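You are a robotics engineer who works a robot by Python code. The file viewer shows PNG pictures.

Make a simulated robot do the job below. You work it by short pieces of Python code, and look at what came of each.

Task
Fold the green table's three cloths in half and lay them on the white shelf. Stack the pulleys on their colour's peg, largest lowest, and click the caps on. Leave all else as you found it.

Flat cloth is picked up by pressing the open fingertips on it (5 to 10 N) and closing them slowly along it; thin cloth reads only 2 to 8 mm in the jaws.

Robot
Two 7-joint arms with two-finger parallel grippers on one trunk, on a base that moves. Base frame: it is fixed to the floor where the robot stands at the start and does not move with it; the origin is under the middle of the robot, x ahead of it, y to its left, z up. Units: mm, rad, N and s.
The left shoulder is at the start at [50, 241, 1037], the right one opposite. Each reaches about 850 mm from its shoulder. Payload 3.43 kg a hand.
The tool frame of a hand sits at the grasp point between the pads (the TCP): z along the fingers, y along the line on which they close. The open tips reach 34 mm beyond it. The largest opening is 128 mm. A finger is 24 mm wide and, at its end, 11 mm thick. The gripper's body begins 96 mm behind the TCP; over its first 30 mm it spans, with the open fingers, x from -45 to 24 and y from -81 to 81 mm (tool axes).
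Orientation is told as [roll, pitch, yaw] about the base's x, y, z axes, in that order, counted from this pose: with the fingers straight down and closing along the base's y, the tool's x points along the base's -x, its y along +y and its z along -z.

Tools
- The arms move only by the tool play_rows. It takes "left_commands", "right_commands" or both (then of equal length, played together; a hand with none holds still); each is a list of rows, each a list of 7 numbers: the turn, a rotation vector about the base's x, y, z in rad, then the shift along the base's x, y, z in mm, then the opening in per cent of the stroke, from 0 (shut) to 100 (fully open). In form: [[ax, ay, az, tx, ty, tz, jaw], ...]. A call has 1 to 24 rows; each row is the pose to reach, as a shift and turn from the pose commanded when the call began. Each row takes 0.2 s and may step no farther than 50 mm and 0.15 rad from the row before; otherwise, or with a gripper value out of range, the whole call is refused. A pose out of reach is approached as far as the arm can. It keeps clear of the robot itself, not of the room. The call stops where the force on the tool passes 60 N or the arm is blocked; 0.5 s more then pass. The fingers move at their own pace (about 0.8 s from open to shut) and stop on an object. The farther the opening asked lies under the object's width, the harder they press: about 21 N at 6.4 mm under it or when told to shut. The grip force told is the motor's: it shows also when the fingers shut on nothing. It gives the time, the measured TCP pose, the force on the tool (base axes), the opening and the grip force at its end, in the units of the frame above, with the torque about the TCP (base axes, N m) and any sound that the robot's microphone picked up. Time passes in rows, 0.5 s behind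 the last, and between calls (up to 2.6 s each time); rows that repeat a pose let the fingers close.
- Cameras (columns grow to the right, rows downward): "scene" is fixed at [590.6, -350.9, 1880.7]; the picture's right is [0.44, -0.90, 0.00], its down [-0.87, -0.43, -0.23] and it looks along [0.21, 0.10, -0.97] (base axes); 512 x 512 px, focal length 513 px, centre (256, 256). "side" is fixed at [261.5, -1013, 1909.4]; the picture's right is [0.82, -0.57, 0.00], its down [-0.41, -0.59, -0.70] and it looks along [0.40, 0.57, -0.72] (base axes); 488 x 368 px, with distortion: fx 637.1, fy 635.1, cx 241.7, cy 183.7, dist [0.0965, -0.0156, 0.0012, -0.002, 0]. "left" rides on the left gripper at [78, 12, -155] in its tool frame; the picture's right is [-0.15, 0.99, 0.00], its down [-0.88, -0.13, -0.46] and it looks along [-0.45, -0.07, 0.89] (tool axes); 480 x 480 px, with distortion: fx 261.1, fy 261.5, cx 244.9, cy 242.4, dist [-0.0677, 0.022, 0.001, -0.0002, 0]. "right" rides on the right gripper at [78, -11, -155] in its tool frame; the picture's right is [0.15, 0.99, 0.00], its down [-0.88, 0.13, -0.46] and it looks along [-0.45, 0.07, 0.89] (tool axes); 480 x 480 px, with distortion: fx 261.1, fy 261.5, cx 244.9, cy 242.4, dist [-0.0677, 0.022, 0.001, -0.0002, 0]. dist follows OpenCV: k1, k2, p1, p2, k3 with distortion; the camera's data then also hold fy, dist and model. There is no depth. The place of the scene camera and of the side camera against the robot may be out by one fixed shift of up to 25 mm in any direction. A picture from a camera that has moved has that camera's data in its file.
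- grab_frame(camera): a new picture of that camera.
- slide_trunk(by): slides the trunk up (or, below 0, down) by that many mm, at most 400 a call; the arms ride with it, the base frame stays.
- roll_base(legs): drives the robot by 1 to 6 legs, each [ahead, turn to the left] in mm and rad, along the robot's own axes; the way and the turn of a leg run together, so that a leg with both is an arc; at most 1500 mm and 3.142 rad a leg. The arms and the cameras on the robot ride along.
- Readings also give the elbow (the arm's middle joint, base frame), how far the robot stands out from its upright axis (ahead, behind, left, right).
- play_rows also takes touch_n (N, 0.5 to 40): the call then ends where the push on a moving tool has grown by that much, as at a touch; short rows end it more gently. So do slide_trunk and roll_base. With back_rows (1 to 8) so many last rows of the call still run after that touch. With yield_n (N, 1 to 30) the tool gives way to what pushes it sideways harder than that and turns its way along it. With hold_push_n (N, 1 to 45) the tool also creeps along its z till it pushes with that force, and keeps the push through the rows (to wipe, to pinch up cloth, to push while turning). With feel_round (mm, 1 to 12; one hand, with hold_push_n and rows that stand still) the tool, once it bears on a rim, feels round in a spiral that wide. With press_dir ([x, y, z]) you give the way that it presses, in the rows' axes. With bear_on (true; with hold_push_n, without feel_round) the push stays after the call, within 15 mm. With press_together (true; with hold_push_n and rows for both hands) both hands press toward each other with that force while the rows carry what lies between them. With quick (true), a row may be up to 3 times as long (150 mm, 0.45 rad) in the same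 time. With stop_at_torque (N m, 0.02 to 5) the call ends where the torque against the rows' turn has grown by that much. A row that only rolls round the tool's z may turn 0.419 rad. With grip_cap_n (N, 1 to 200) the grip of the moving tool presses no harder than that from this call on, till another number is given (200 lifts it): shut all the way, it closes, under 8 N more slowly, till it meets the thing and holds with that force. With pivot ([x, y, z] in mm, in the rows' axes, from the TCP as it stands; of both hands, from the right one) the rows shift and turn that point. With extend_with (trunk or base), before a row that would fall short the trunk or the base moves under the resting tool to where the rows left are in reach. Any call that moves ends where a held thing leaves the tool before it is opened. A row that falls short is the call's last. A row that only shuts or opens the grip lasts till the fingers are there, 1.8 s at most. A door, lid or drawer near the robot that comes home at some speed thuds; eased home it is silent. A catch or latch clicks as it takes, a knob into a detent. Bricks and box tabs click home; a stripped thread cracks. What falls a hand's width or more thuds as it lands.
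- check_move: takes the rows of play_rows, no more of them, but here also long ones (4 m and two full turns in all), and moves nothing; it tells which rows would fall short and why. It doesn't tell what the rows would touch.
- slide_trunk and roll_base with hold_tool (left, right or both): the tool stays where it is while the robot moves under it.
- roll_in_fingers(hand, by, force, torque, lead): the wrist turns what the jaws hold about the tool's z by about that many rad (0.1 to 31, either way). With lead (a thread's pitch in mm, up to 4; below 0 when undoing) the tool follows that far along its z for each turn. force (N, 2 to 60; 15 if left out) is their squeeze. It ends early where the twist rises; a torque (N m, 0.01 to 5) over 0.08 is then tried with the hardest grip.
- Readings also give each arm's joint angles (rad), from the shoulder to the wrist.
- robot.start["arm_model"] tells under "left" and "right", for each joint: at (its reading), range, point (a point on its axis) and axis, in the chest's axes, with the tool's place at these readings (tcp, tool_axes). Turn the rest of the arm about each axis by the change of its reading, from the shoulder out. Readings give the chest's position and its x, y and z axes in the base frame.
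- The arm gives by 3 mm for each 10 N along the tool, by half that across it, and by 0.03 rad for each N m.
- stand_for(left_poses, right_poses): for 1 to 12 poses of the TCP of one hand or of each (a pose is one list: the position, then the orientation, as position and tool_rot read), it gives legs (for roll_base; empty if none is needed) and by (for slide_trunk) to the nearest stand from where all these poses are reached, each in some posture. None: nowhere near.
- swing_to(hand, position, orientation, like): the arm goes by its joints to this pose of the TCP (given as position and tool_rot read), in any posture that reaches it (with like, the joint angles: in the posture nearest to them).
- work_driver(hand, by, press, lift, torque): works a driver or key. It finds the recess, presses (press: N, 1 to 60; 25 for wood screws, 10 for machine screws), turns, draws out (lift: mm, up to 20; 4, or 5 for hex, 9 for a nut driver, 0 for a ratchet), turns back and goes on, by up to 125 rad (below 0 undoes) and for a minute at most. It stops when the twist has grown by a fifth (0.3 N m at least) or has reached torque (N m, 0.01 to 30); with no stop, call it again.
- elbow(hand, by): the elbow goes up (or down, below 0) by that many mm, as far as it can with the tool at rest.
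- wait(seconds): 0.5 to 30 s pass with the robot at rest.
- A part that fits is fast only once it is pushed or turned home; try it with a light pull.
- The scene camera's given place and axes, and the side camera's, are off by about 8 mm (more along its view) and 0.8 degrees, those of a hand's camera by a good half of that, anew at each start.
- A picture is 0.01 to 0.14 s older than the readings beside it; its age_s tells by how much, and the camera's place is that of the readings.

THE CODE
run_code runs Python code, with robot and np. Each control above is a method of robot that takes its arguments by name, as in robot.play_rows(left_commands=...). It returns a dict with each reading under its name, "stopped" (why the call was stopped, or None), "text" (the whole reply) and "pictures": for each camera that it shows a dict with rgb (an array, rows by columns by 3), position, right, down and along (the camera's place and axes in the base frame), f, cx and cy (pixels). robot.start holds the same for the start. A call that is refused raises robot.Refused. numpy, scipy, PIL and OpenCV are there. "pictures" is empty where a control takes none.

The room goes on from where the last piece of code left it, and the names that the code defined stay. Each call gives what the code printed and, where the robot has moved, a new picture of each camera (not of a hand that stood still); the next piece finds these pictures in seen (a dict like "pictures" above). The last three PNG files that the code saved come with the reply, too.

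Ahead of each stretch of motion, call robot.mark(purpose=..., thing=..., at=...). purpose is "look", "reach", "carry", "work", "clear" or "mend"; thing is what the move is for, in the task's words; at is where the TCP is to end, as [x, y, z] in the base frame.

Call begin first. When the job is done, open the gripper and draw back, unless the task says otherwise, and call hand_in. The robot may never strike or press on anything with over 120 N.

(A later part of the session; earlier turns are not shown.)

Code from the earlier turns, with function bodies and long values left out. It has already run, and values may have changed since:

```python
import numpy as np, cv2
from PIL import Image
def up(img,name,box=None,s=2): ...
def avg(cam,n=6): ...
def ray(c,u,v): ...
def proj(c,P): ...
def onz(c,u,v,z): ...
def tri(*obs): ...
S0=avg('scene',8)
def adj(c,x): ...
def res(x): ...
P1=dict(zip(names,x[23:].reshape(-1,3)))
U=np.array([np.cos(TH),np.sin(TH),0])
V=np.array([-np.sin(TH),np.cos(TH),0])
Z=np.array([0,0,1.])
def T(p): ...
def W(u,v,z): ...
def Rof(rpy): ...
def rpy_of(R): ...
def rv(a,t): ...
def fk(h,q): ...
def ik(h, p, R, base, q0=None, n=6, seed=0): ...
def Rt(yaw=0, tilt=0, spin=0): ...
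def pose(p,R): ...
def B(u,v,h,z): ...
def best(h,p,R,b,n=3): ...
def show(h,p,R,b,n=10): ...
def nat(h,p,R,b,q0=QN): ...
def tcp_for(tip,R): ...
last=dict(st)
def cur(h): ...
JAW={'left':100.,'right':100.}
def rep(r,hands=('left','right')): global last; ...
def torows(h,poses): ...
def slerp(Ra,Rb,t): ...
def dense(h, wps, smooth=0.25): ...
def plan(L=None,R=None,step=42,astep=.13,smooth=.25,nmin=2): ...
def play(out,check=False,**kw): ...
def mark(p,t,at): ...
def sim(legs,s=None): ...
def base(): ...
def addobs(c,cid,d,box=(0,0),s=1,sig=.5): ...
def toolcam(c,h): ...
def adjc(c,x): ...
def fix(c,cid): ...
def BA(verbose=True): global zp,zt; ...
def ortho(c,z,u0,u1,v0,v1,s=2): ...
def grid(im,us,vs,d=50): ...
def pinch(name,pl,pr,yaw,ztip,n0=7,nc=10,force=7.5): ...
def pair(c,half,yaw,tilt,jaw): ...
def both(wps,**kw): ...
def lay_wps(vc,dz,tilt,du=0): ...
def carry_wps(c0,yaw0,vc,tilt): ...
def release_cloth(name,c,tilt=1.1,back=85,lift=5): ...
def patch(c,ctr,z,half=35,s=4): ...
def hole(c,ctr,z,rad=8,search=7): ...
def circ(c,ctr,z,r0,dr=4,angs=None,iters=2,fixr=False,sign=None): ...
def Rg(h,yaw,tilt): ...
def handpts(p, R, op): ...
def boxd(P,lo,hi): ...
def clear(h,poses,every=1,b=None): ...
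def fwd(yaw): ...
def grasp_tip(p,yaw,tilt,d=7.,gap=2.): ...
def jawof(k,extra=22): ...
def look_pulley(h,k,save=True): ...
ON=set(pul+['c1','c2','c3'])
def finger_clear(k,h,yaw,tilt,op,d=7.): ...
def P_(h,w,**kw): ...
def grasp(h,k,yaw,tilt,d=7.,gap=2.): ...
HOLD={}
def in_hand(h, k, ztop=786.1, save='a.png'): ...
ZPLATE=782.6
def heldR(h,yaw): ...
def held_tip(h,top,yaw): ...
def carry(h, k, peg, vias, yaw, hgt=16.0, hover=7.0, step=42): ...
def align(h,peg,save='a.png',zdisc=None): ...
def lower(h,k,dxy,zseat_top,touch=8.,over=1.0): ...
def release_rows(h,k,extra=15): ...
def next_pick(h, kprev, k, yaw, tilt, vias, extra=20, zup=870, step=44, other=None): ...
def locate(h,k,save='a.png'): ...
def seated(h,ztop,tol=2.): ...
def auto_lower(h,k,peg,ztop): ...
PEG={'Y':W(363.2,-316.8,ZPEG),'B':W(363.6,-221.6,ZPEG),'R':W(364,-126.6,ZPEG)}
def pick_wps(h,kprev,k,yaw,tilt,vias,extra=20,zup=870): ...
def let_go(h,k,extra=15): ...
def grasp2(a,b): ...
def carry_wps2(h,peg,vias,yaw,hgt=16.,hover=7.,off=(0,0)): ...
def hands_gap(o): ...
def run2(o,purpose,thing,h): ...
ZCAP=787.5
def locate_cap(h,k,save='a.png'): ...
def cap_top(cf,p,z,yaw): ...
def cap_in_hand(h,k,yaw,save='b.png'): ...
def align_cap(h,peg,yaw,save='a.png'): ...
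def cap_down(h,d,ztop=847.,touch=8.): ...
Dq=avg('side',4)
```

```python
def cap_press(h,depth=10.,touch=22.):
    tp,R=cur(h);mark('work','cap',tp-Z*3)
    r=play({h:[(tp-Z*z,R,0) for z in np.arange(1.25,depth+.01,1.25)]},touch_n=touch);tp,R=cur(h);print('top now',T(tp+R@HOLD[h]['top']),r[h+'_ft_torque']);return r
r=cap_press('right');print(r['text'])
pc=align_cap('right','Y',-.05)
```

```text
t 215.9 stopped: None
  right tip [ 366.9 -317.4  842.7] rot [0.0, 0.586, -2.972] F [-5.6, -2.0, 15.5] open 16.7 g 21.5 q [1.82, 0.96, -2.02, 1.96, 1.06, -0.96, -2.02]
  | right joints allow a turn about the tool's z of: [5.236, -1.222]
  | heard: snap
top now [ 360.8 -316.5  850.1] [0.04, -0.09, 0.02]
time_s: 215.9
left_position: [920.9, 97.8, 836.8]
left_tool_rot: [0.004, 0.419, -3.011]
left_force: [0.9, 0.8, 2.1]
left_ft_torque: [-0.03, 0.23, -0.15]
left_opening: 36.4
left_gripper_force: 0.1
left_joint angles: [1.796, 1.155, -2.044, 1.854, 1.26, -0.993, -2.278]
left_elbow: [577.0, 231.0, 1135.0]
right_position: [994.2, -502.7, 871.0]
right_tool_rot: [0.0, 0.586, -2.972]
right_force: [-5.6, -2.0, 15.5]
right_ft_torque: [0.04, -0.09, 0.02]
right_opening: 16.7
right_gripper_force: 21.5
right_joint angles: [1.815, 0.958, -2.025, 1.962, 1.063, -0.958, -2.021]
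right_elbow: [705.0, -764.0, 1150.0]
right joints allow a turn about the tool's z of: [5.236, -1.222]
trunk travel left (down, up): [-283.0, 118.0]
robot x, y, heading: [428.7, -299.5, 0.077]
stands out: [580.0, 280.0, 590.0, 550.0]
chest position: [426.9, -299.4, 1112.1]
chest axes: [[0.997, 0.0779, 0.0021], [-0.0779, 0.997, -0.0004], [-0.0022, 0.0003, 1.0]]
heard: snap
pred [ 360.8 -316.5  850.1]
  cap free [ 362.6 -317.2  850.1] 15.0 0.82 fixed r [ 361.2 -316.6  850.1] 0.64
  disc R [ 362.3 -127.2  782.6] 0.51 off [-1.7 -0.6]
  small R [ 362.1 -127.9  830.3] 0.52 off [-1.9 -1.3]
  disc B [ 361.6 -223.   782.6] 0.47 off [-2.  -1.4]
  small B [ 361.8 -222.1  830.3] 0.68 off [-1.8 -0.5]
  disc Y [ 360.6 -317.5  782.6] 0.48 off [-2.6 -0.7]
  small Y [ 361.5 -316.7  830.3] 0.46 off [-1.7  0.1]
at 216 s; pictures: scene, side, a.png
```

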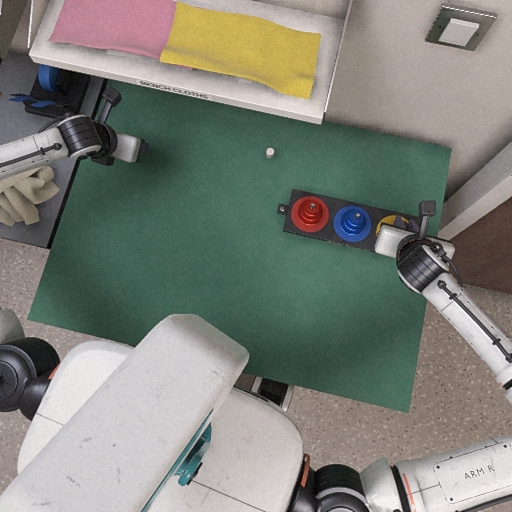

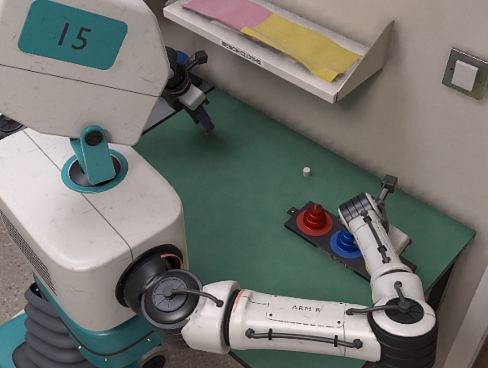

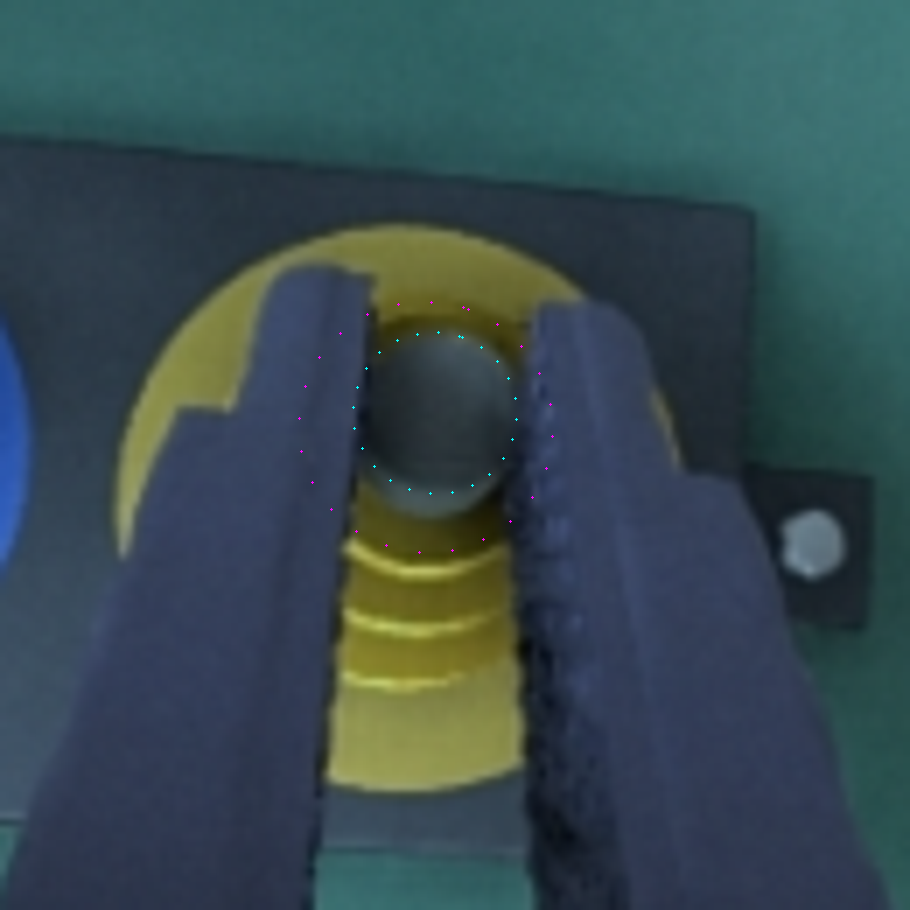

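```python
def cap_pull(h,dz):
    tp,R=cur(h);mark('work','cap',tp)
    r=play({h:[(tp+Z*z,R,0) for z in(dz*.45,dz*.8,dz,dz,dz)]});t2,R=cur(h);print('tool rose',round(t2[2]-tp[2],1),'top now',T(t2+R@HOLD[h]['top']));return r
r=cap_pull('right',11.5)
```

```text
t 217.0 stopped: None
  right tip [ 366.9 -317.4  842.6] rot [-0.004, 0.571, -2.974] F [-1.6, 2.4, -3.4] open 16.7 g 20.9 q [1.82, 0.96, -2.02, 1.96, 1.09, -0.97, -2.04]
  | right joints allow a turn about the tool's z of: [5.236, -1.047]
tool rose 0.2 top now [ 360.8 -316.6  850.1]
at 217 s; pictures: scene, side
```

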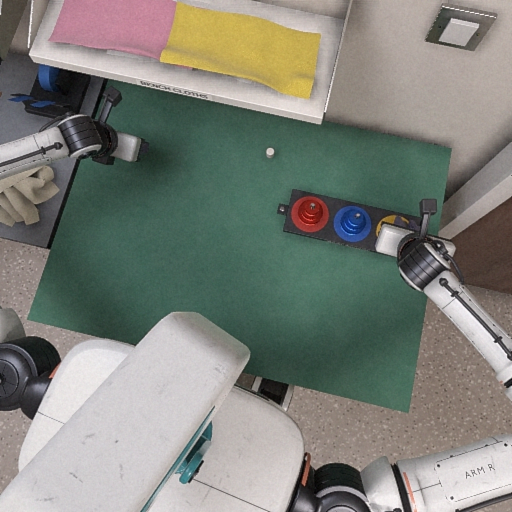

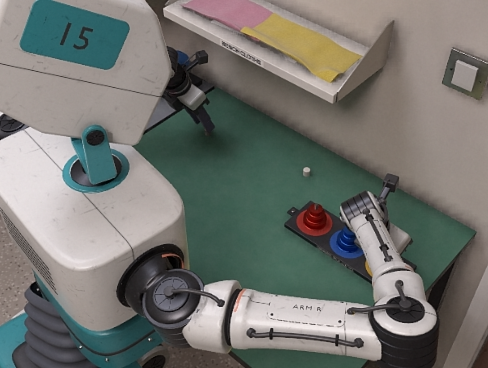

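```python
okc=locate_cap('left','c1',save=None)
if okc:
    Rl_=Rg('left',-.1,.42);g=grasp_tip(P1['c1'],-.1,.42,d=5,gap=3)
    o=plan(L=[(g,Rl_,JAW['left'])],step=14,nmin=3);o['left']+=[(o['left'][-1][0],Rl_,0)]*3
    tp,R=cur('right');o['right']=[(tp-Z*2,R,26)]*len(o['left'])
    mark('reach','cap',o['left'][-1][0]);play(o);cap_in_hand('left','c1',-.1)
    if 14<last['left_opening']<19:
        ON.discard('c1');tp,R=cur('right');tip=tp+34*R[:,2]
        o=plan(L=carry_wps2('left','R',[(425,278,815,-.1),(362,130,858,-.25),(355,-30,880,-.36),(362,-117,878,-.4)],-.4,hgt=17.2,hover=6,off=(-.2,-.1)),
               R=[(tip+Z*30,R,26),(W(320,-360,900),Rg('right',-.1,.55),50),(W(250,-420,930),Rg('right',-.15,.45),78)],step=44,smooth=.2)
        if run2(o,'carry','cap','left'): pc=align_cap('left','R',-.4)
```

```text
c1 seen [433.7 282.5 787.5] was [433.5 282.4 787.5] 17.8 1.0
t 219.2 stopped: None
  left tip [438.5 282.2 777.8] rot [-0.002, 0.424, -3.012] F [0.2, 1.2, 2.8] open 17.1 g 21.6 q [1.73, 1.11, -2.05, 1.79, 1.22, -0.92, -2.26]
  right tip [ 368.1 -318.2  842.7] rot [0.0, 0.576, -2.972] F [0.3, 1.1, -0.7] open 32.8 g 0.1 q [1.82, 0.96, -2.02, 1.96, 1.09, -0.96, -2.04]
  | left joints allow a turn about the tool's z of: [0.698, -5.411]
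  | right joints allow a turn about the tool's z of: [5.236, -1.047]
  cap free [435.7 282.3 787.5] 15.2 0.9 fixed r [434.3 281.9 787.5] 0.7
  in tool [ 0.2  0.7 23.4]
13 {'left': {'arm-shelf': 45.0, 'hand-shelf': 15.0, 'body-pegs': 129.0, 'ik': 0.0}, 'right': {'arm-shelf': 210.0, 'hand-shelf': 184.0, 'body-pegs': 125.0, 'ik': 0.0}} every row is in reach 133
t 222.3 stopped: None
  left tip [ 367.9 -128.3  858.1] rot [0.002, 0.419, 2.96] F [0.0, 0.1, 2.7] open 17.1 g 20.7 q [1.75, 0.11, -1.81, 1.52, 1.36, -1.2, -1.92]
  right tip [ 249.6 -419.7  930.3] rot [-0.003, 0.454, -3.061] F [1.2, 0.7, -1.2] open 99.9 g 0.1 q [2.08, 1.42, -1.9, 2.14, 1.43, -1.33, -2.41]
  | left joints allow a turn about the tool's z of: [1.047, -5.585]
  | right joints allow a turn about the tool's z of: [5.411, -0.524]
pred [ 363.8 -127.2  867.9]
  cap free [ 366.9 -127.7  867.9] 12.6 0.8 fixed r [ 364.  -127.7  867.9] 0.56
  disc R [ 363.7 -126.5  782.6] 0.73 off [-0.3  0.1]
  small R [ 363.8 -126.4  830.3] 0.33 off [-0.2  0.2]
  disc B [ 363.5 -221.8  782.6] 1.0 off [-0.1 -0.2]
  small B [ 363.6 -221.4  830.3] 0.71 off [-0.   0.2]
  disc Y [ 363.1 -317.1  782.6] 0.87 off [-0.1 -0.3]
  small Y [ 363.9 -317.5  830.3] 0.69 off [ 0.7 -0.7]
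at 222 s; pictures: scene, right, left, side, b.png, a.png
```

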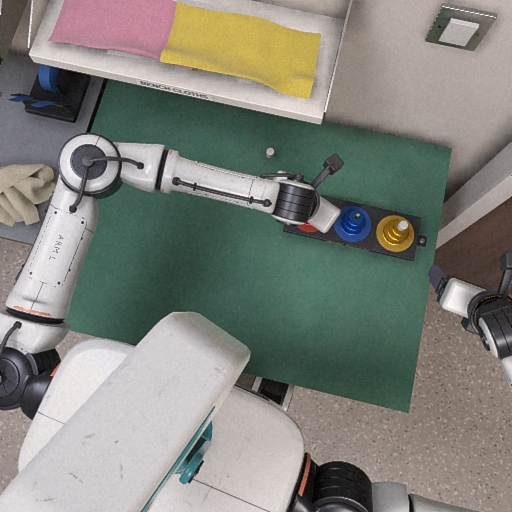

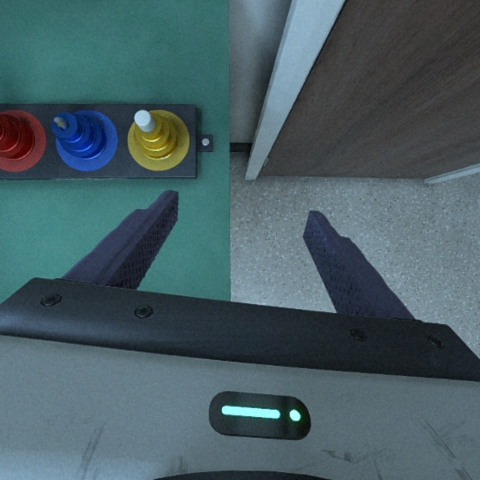

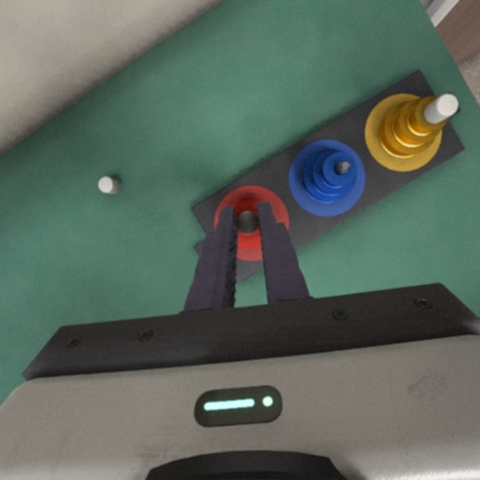

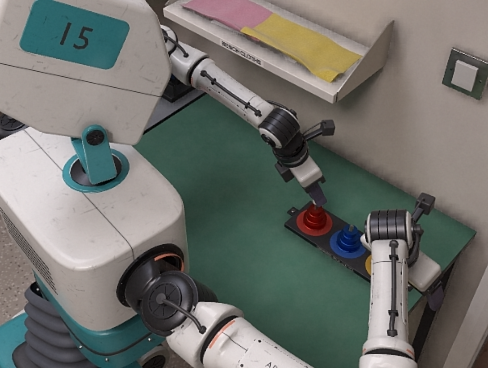

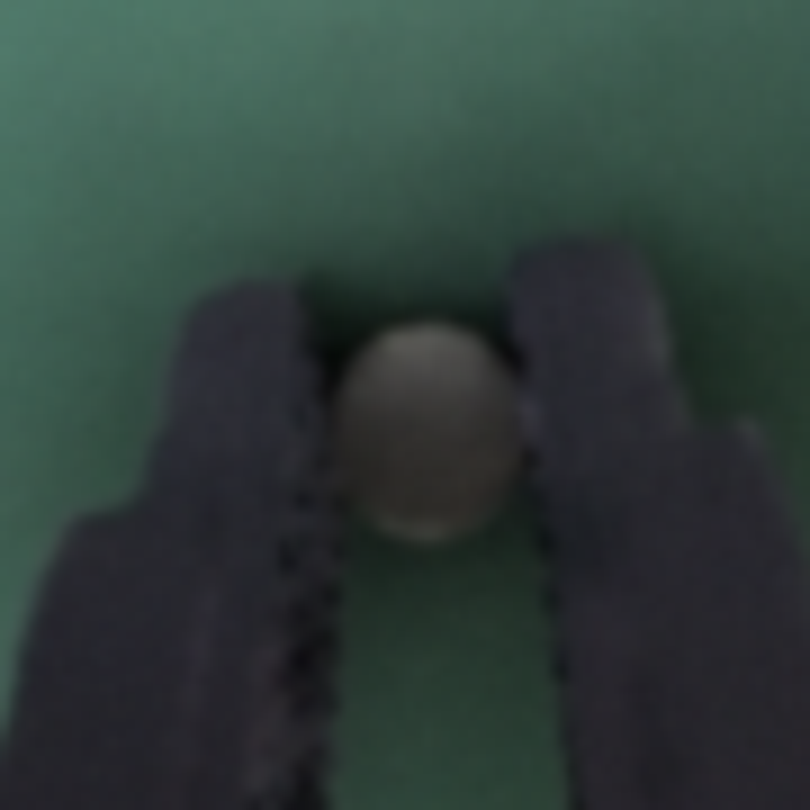

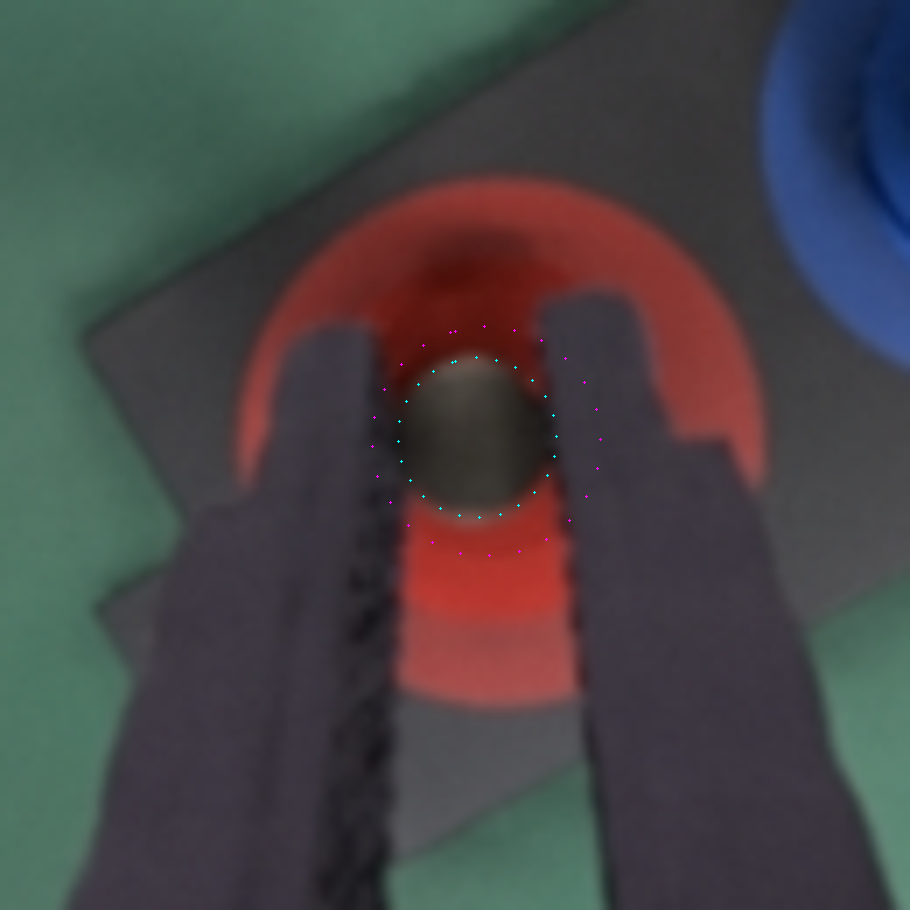

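```python
def captop(h): tp,R=cur(h);return (tp+R@HOLD[h]['top'])[2]
r=cap_down('left',-.2*U+.1*V)
if captop('left')<853:
    r=cap_press('left');print('snap' in r['text'])
```

```text
t 224.3 stopped: None
  left tip [ 368.  -128.2  840.9] rot [0.003, 0.422, 2.96] F [-0.6, 0.7, 9.6] open 17.1 g 21.6 q [1.73, 0.1, -1.84, 1.52, 1.34, -1.16, -1.89]
  | left joints allow a turn about the tool's z of: [1.047, -5.585]
top now [ 363.9 -127.1  850.6] [0.01, 0.25, -0.02]
t 226.2 stopped: None
  left tip [ 368.1 -128.7  837.8] rot [0.005, 0.435, 2.962] F [-0.7, 2.0, 21.1] open 17.5 g 21.1 q [1.72, 0.1, -1.85, 1.53, 1.31, -1.15, -1.88]
  | left joints allow a turn about the tool's z of: [1.047, -5.585]
  | heard: snap
top now [ 363.9 -127.6  847.4] [-0.08, 0.27, 0.01]
True
at 226 s; pictures: scene, left, side
```

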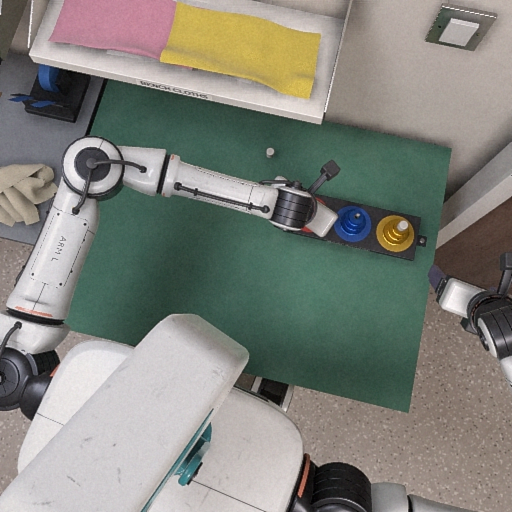

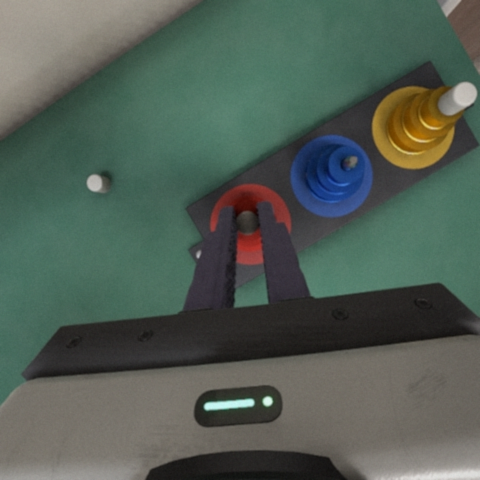

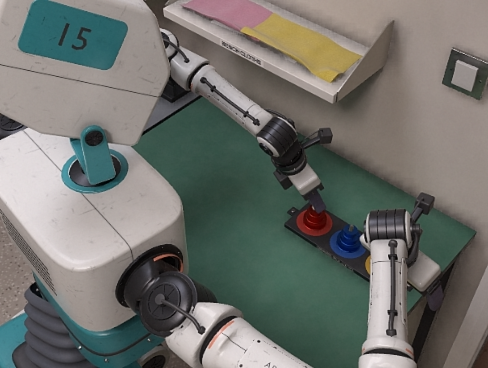

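```python
r=cap_pull('left',13.2)
```

```text
t 227.2 stopped: None
  left tip [ 368.1 -128.6  837.7] rot [0.005, 0.421, 2.96] F [3.1, -3.3, -1.0] open 17.1 g 21.0 q [1.72, 0.1, -1.84, 1.52, 1.33, -1.16, -1.89]
  | left joints allow a turn about the tool's z of: [1.047, -5.585]
tool rose 0.1 top now [ 364.  -127.6  847.4]
at 227 s; pictures: scene, side
```

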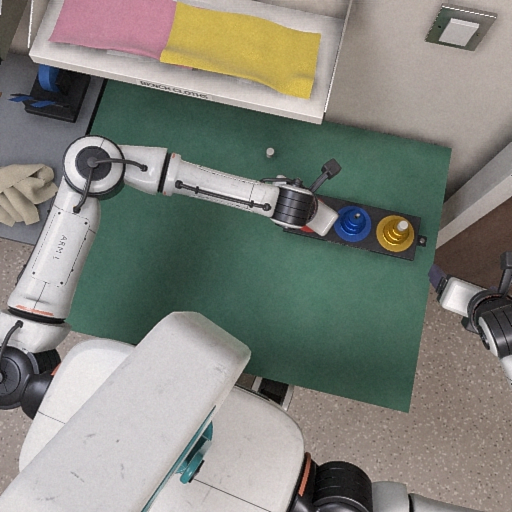

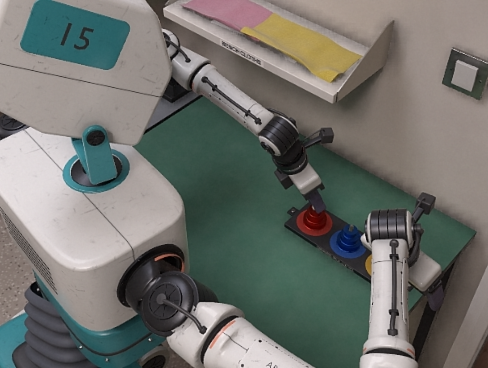

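```python
tp,R=cur('left');mark('clear','cap',tp+Z*30);play({'left':[(tp-Z*2,R,27)]*3})
o=plan(L=pick_wps('left','c1','c2',-.25,.55,[(372,-55,864,-.33,.52),(440,-2,826,-.27,.55)],extra=18,zup=866) if ON-{'c2'} else
       [(np.r_[(tp+34*R[:,2])[:2],866],R,27),(W(372,-55,864),Rg('left',-.33,.52),28),(W(440,-2,826),Rg('left',-.27,.55),28),(grasp_tip(P1['c2'],-.25,.55)-fwd(-.25)*14+Z*28,Rg('left',-.25,.55),28)],step=40,smooth=.2)
if run2(o,'reach','cap','left'):
    c=avg('left',4);cf=fix(c,'left');p=cap_top(cf,P1['c2'],ZCAP,-.25);print(T(p),T(P1['c2']))
    if np.linalg.norm(p-P1['c2'])<3:
        P1['c2']=p;grasp('left','c2',-.25,.55,d=6,gap=3);cap_in_hand('left','c2',-.25)
        HOLD['left']['top'][1]*=.3
        if 14<last['left_opening']<19:
            o=plan(L=carry_wps2('left','B',[(472,-6,812,-.25),(400,-30,845,-.4),(350,-95,886,-.55),(358,-205,882,-.7)],-.7,hgt=17.2,hover=6,off=(-.1,-.1)),step=42,smooth=.2)
            if run2(o,'carry','cap','left'): pc=align_cap('left','B',-.7)
```

```text
t 227.9 stopped: None
  left tip [ 367.7 -127.2  838.5] rot [0.005, 0.421, 2.96] F [1.2, -0.7, 2.5] open 34.0 g 0.1 q [1.72, 0.11, -1.84, 1.53, 1.33, -1.16, -1.89]
  | left joints allow a turn about the tool's z of: [1.047, -5.585]
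7 {'left': {'arm-shelf': 28.0, 'hand-shelf': 7.0, 'body-pegs': 69.0, 'ik': 0.0}} every row is in reach 999
at 228 s; pictures: scene, left, side
```

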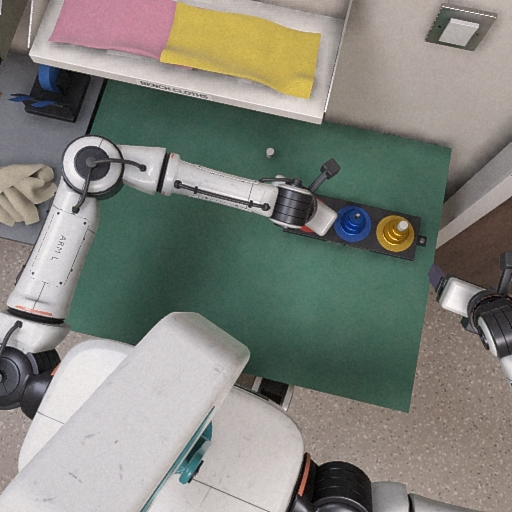

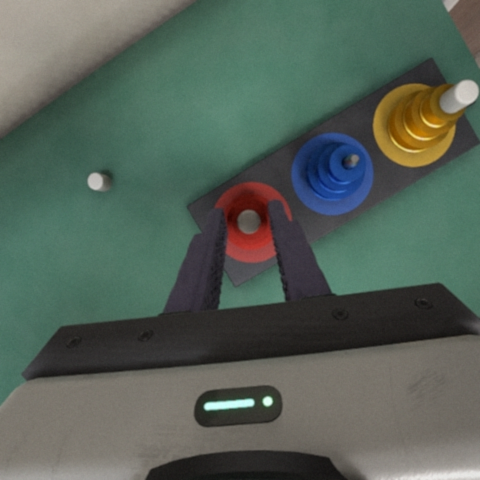

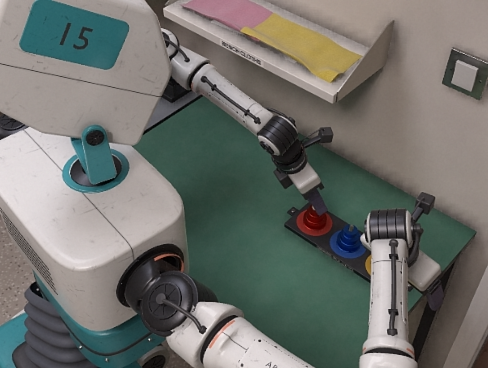

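```python
tp,R=cur('left');tip=tp+34*R[:,2]
o=plan(L=[(tip-R[:,2]*32,R,27),(W(358,-50,858),Rg('left',-.33,.53),28),(W(425,2,820),Rg('left',-.27,.56),28),(grasp_tip(P1['c2'],-.25,.56)-fwd(-.25)*14+Z*28,Rg('left',-.25,.56),28)],step=40,smooth=.2)
if run2(o,'reach','cap','left'):
    c=avg('left',4);cf=fix(c,'left');p=cap_top(cf,P1['c2'],ZCAP,-.25);print(T(p),T(P1['c2']))
    if np.linalg.norm(p-P1['c2'])<3:
        P1['c2']=p;grasp('left','c2',-.25,.56,d=6,gap=3);cap_in_hand('left','c2',-.25)
        HOLD['left']['top'][1]*=.3
        if 14<last['left_opening']<19:
            o=plan(L=carry_wps2('left','B',[(470,-6,812,-.25),(385,-20,838,-.4),(342,-85,886,-.55),(356,-205,883,-.7)],-.7,hgt=17.2,hover=6,off=(-.1,-.1)),step=42,smooth=.2)
            if run2(o,'carry','cap','left'): pc=align_cap('left','B',-.7)
```

```text
8 {'left': {'arm-shelf': 31.0, 'hand-shelf': 20.0, 'body-pegs': 68.0, 'ik': 0.0}} every row is in reach 999
t 230.0 stopped: None
  left tip [478.8  -8.  806.2] rot [-0.002, 0.559, 3.119] F [0.1, -0.2, 1.3] open 34.0 g 0.1 q [1.67, 0.37, -1.96, 1.52, 1.12, -0.99, -1.87]
  | left joints allow a turn about the tool's z of: [1.222, -5.934]
  cap free [487.1  -9.  787.5] 17.8 1.0 fixed r [487.2  -9.  787.5] 1.0
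[487.2  -9.  787.5] [485.5  -9.5 787.5]
t 232.2 stopped: None
  left tip [493.  -11.2 779.6] rot [-0.003, 0.56, 3.117] F [0.3, -1.2, 1.4] open 16.9 g 20.8 q [1.61, 0.33, -1.97, 1.42, 1.1, -0.94, -1.9]
  | left joints allow a turn about the tool's z of: [1.222, -5.934]
  cap free [489.4 -10.5 787.5] 13.2 0.82 fixed r [487.   -9.5 787.5] 0.62
  in tool [-1.1 -0.2 24. ]
10 {'left': {'arm-shelf': 34.0, 'hand-shelf': 24.0, 'body-pegs': 63.0, 'ik': 0.0}} every row is in reach 999
t 234.7 stopped: None
  left tip [ 368.3 -225.3  859.4] rot [-0.003, 0.56, 2.669] F [0.5, 1.6, 2.2] open 16.9 g 21.1 q [1.72, -0.06, -1.83, 1.36, 1.29, -1.0, -2.12]
  | left joints allow a turn about the tool's z of: [0.873, -5.585]
pred [ 363.5 -221.3  867.3]
  cap free [ 366.6 -223.6  867.3] 11.6 0.66 fixed r [ 363.7 -224.   867.3] 0.72
  disc R [ 363.7 -126.6  782.6] 0.53 off [-0.3  0. ]
  small R [ 363.4 -128.3  830.3] 0.24 off [-0.6 -1.7]
  disc B [ 363.7 -221.5  782.6] 0.53 off [0.1 0.1]
  small B [ 364.5 -221.   830.3] 0.44 off [0.9 0.6]
  disc Y [ 363.2 -316.9  782.6] 0.91 off [-0.  -0.1]
  small Y [ 363.9 -317.1  830.3] 0.44 off [ 0.7 -0.3]
at 235 s; pictures: scene, left, side, b.png, a.png
```

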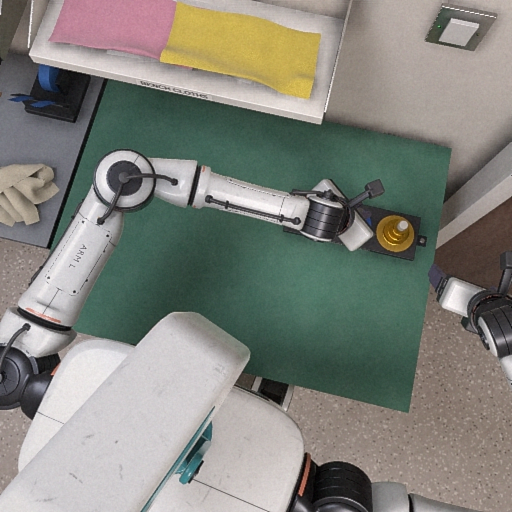

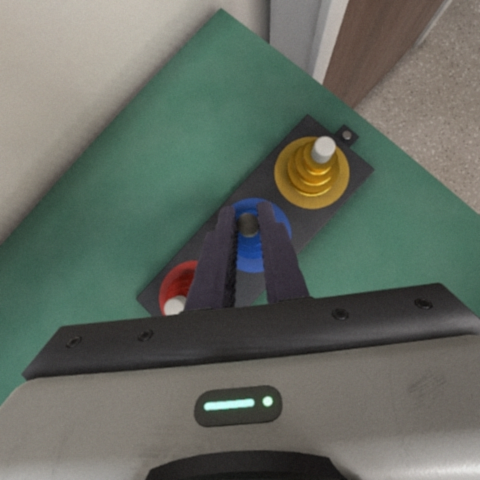

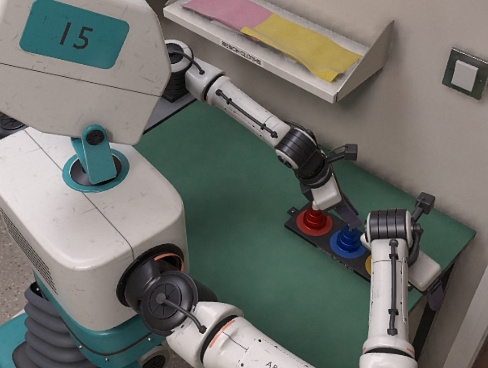

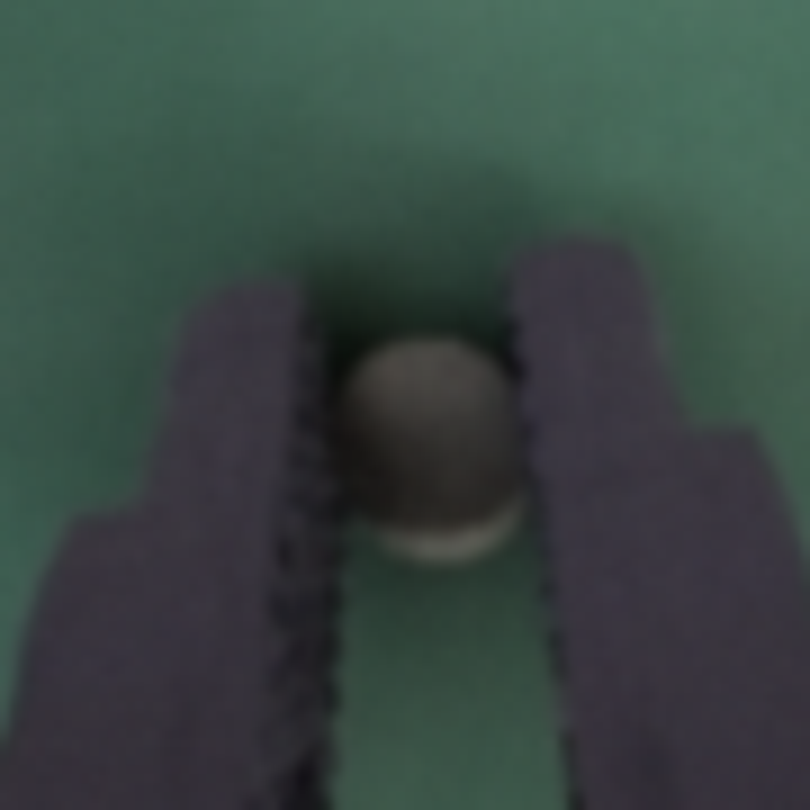

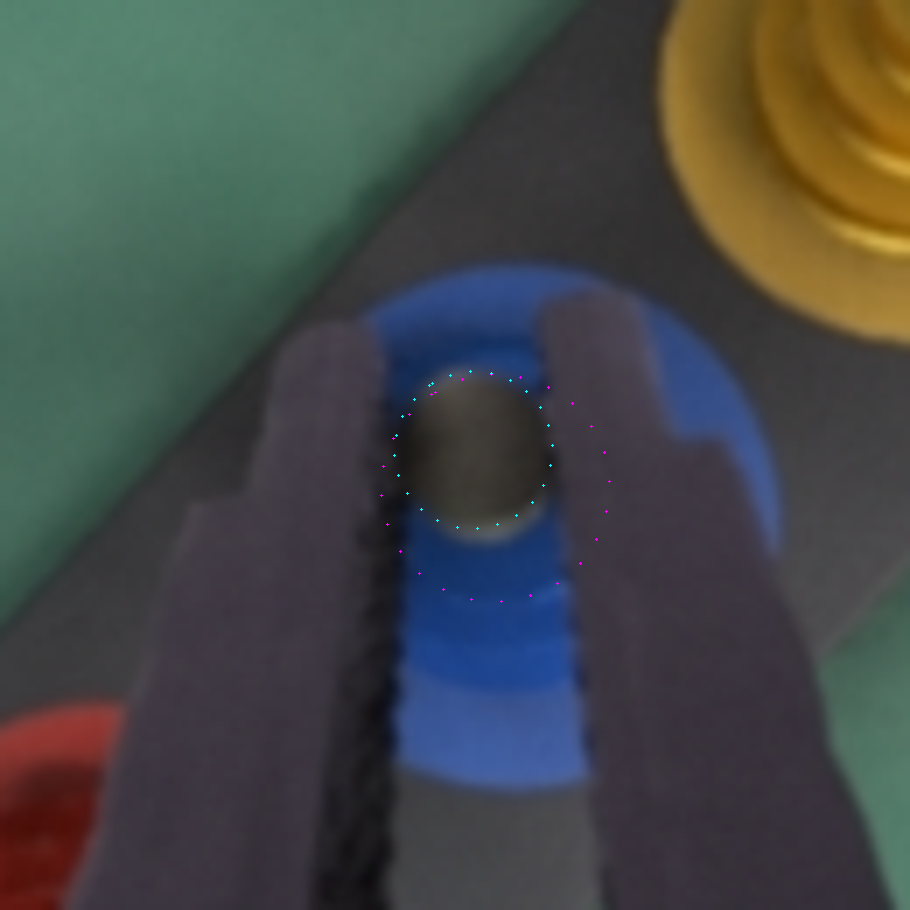

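```python
t0=captop('left');r=cap_down('left',0*U)
if captop('left')<853:
    zc=captop('left')-1 if r['stopped'] else 847.
    dep=10. if r['stopped'] else 8.75
    r=cap_press('left',depth=dep)
    if 'snap' in r['text'] and not r['stopped']:
        r=cap_pull('left',captop('left')-(zc-dep)+2.8)
```

```text
t 236.7 stopped: None
  left tip [ 368.4 -225.6  843. ] rot [-0.003, 0.565, 2.669] F [-0.5, 0.5, 8.8] open 16.9 g 21.1 q [1.69, -0.06, -1.85, 1.36, 1.25, -0.98, -2.1]
  | left joints allow a turn about the tool's z of: [0.873, -5.585]
top now [ 363.6 -221.5  850.9] [0.2, 0.18, -0.13]
t 238.3 stopped: None
  left tip [ 368.  -225.7  841.9] rot [-0.005, 0.574, 2.667] F [-2.7, 3.0, 20.1] open 16.9 g 21.0 q [1.68, -0.06, -1.86, 1.36, 1.23, -0.97, -2.09]
  | left joints allow a turn about the tool's z of: [0.873, -5.585]
  | heard: snap
top now [ 363.1 -221.6  849.8] [0.28, 0.13, -0.18]
t 239.4 stopped: None
  left tip [ 368.  -225.8  841.8] rot [-0.003, 0.557, 2.667] F [0.8, -0.5, -5.2] open 16.9 g 21.2 q [1.69, -0.06, -1.85, 1.36, 1.26, -0.98, -2.11]
  | left joints allow a turn about the tool's z of: [0.873, -5.585]
tool rose 0.2 top now [ 363.3 -221.7  849.8]
at 239 s; pictures: scene, left, side
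```

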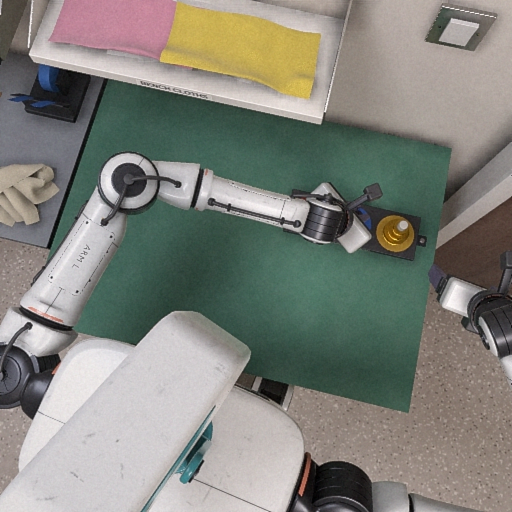

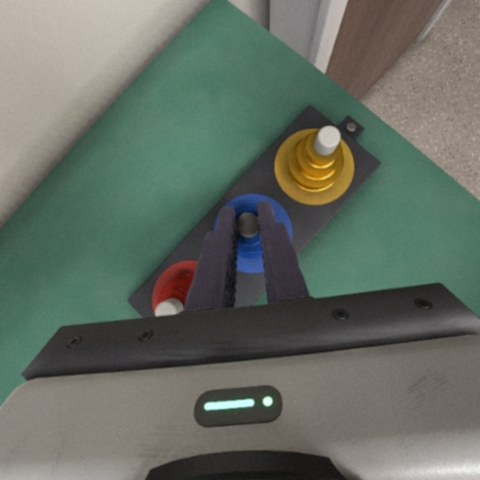

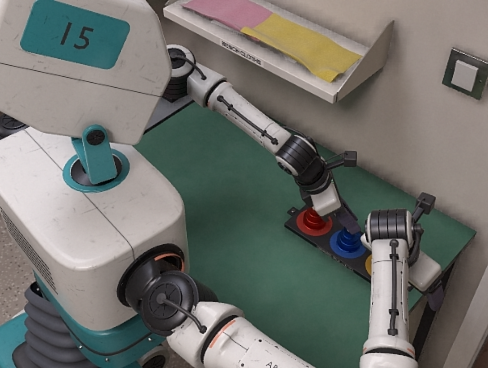

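```python
tp,R=cur('left');tip=tp+34*R[:,2];mark('clear','cap',W(200,40,960));play({'left':[(tp-Z*3,R,27)]*3})
o=plan(L=[(tip+Z*30,R,27),(W(305,-130,905),Rg('left',-.6,.52),60),(W(250,20,930),Rg('left',-.4,.45),100)],step=44,smooth=.2)
run2(o,'clear','cap','left')
SF=avg('scene',6);DF=avg('side',6);RF=avg('right',4);LF=avg('left',4)
up(DF['rgb'],'a.png',box=(160,0,440,300),s=4);up(RF['rgb'],'b.png',box=(0,70,240,220),s=5)
im,us,vs=ortho(fix(SF,'scene'),1110,380,640,-130,430,2.4);Image.fromarray(grid(im,us,vs)).save('c.png')
print('scene change vs start, outside the table:',np.abs(SF['rgb'].astype(int)-S0['rgb'])[0:60,420:505].mean())
```

```text
t 240.7 stopped: None
  left tip [ 368.1 -224.8  841.4] rot [-0.003, 0.557, 2.667] F [1.8, -0.9, 1.4] open 34.9 g 0.1 q [1.68, -0.06, -1.85, 1.36, 1.26, -0.98, -2.11]
  | left joints allow a turn about the tool's z of: [0.873, -5.585]
8 {'left': {'arm-shelf': 90.0, 'hand-shelf': 73.0, 'body-pegs': 106.0, 'ik': 0.0}} every row is in reach 999
t 243.4 stopped: None
  left tip [250.4  19.3 930.4] rot [-0.004, 0.455, 2.967] F [3.5, -0.8, -0.7] open 128.0 g 0.1 q [2.03, 0.58, -1.77, 2.31, 1.43, -1.32, -1.63]
  | left joints allow a turn about the tool's z of: [1.396, -4.712]
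scene change vs start, outside the table: 5.086928104575163
at 243 s; pictures: scene, left, side, a.png, b.png, c.png
```

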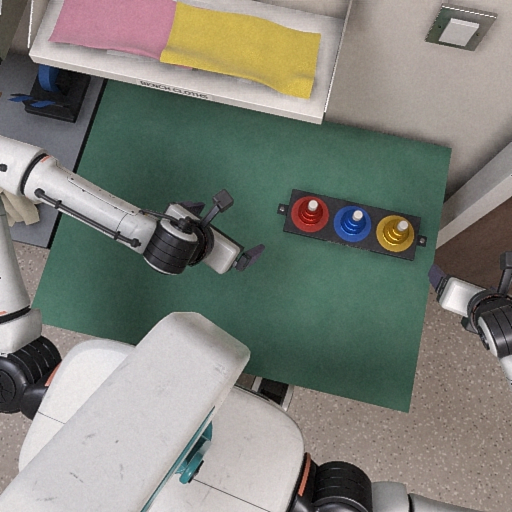

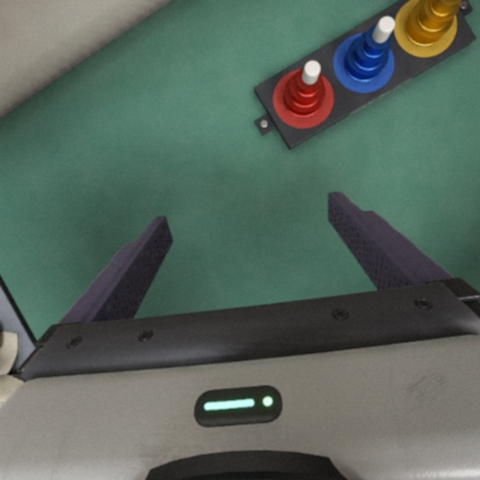

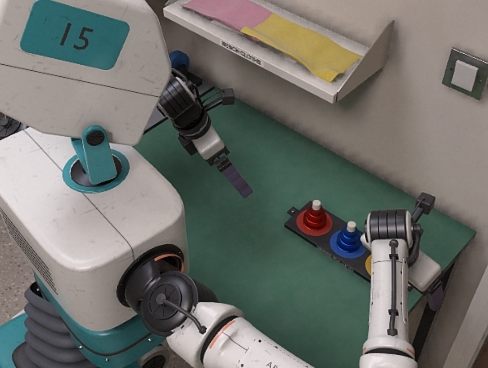

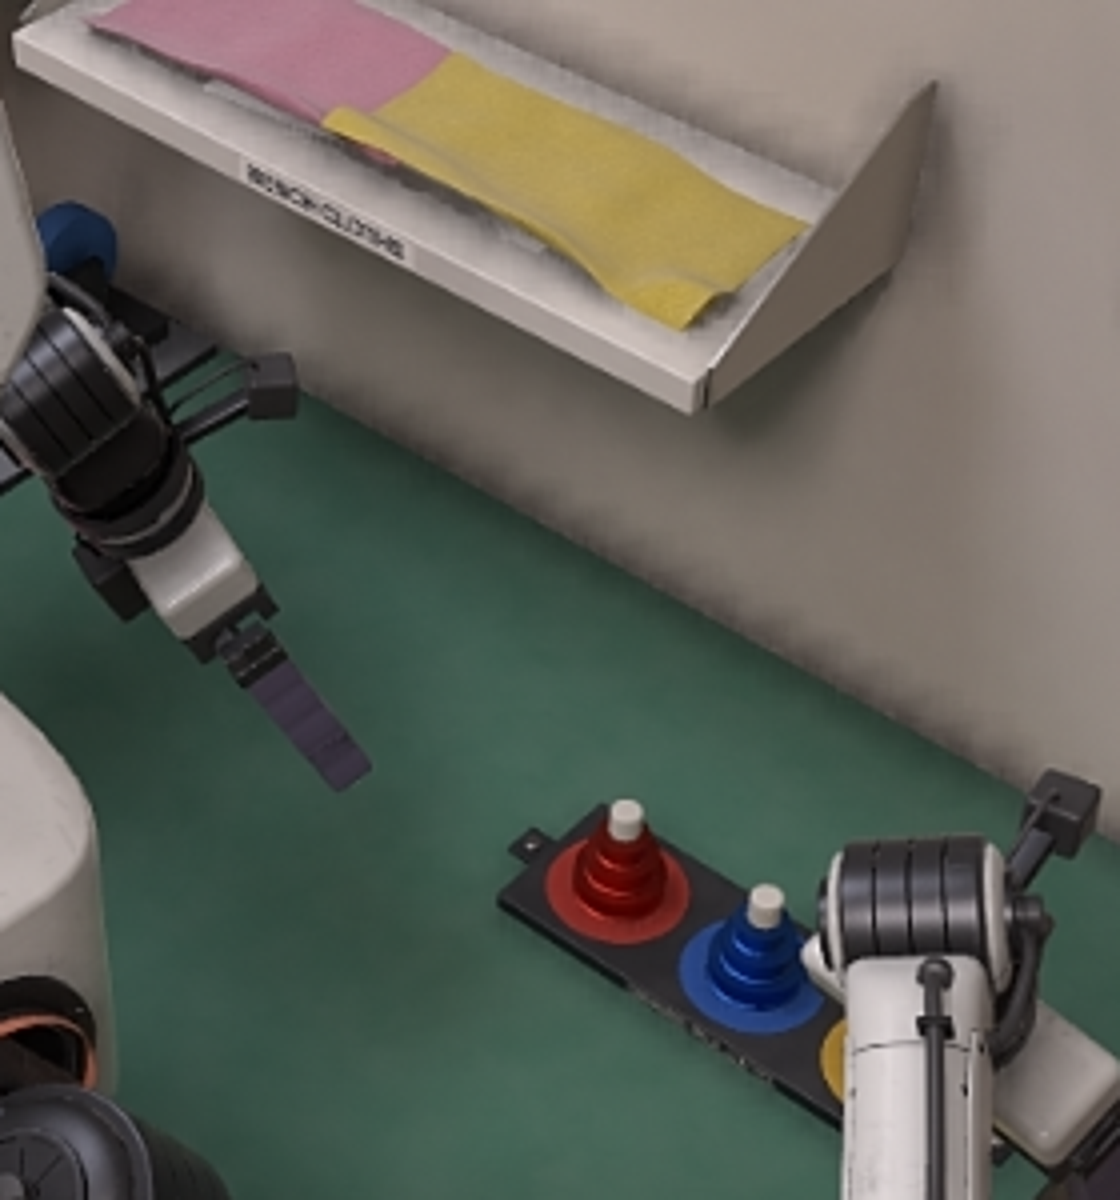

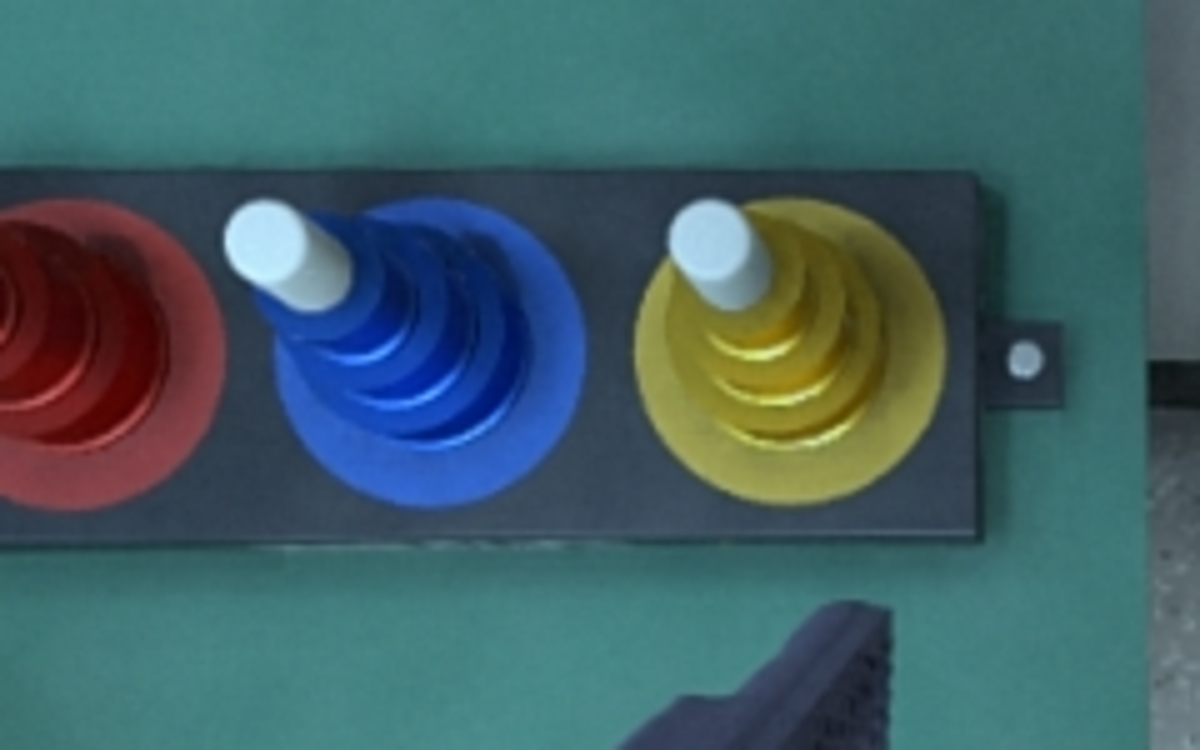

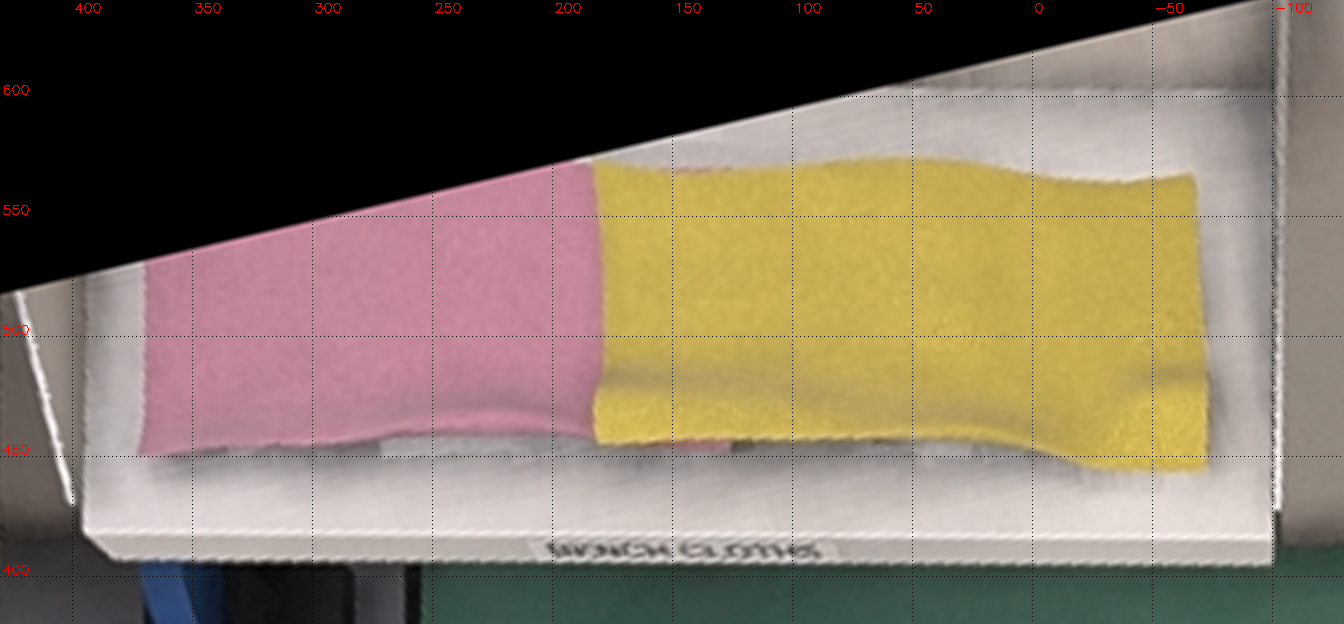

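Request:
hand_in()

```text
Handed in.
```

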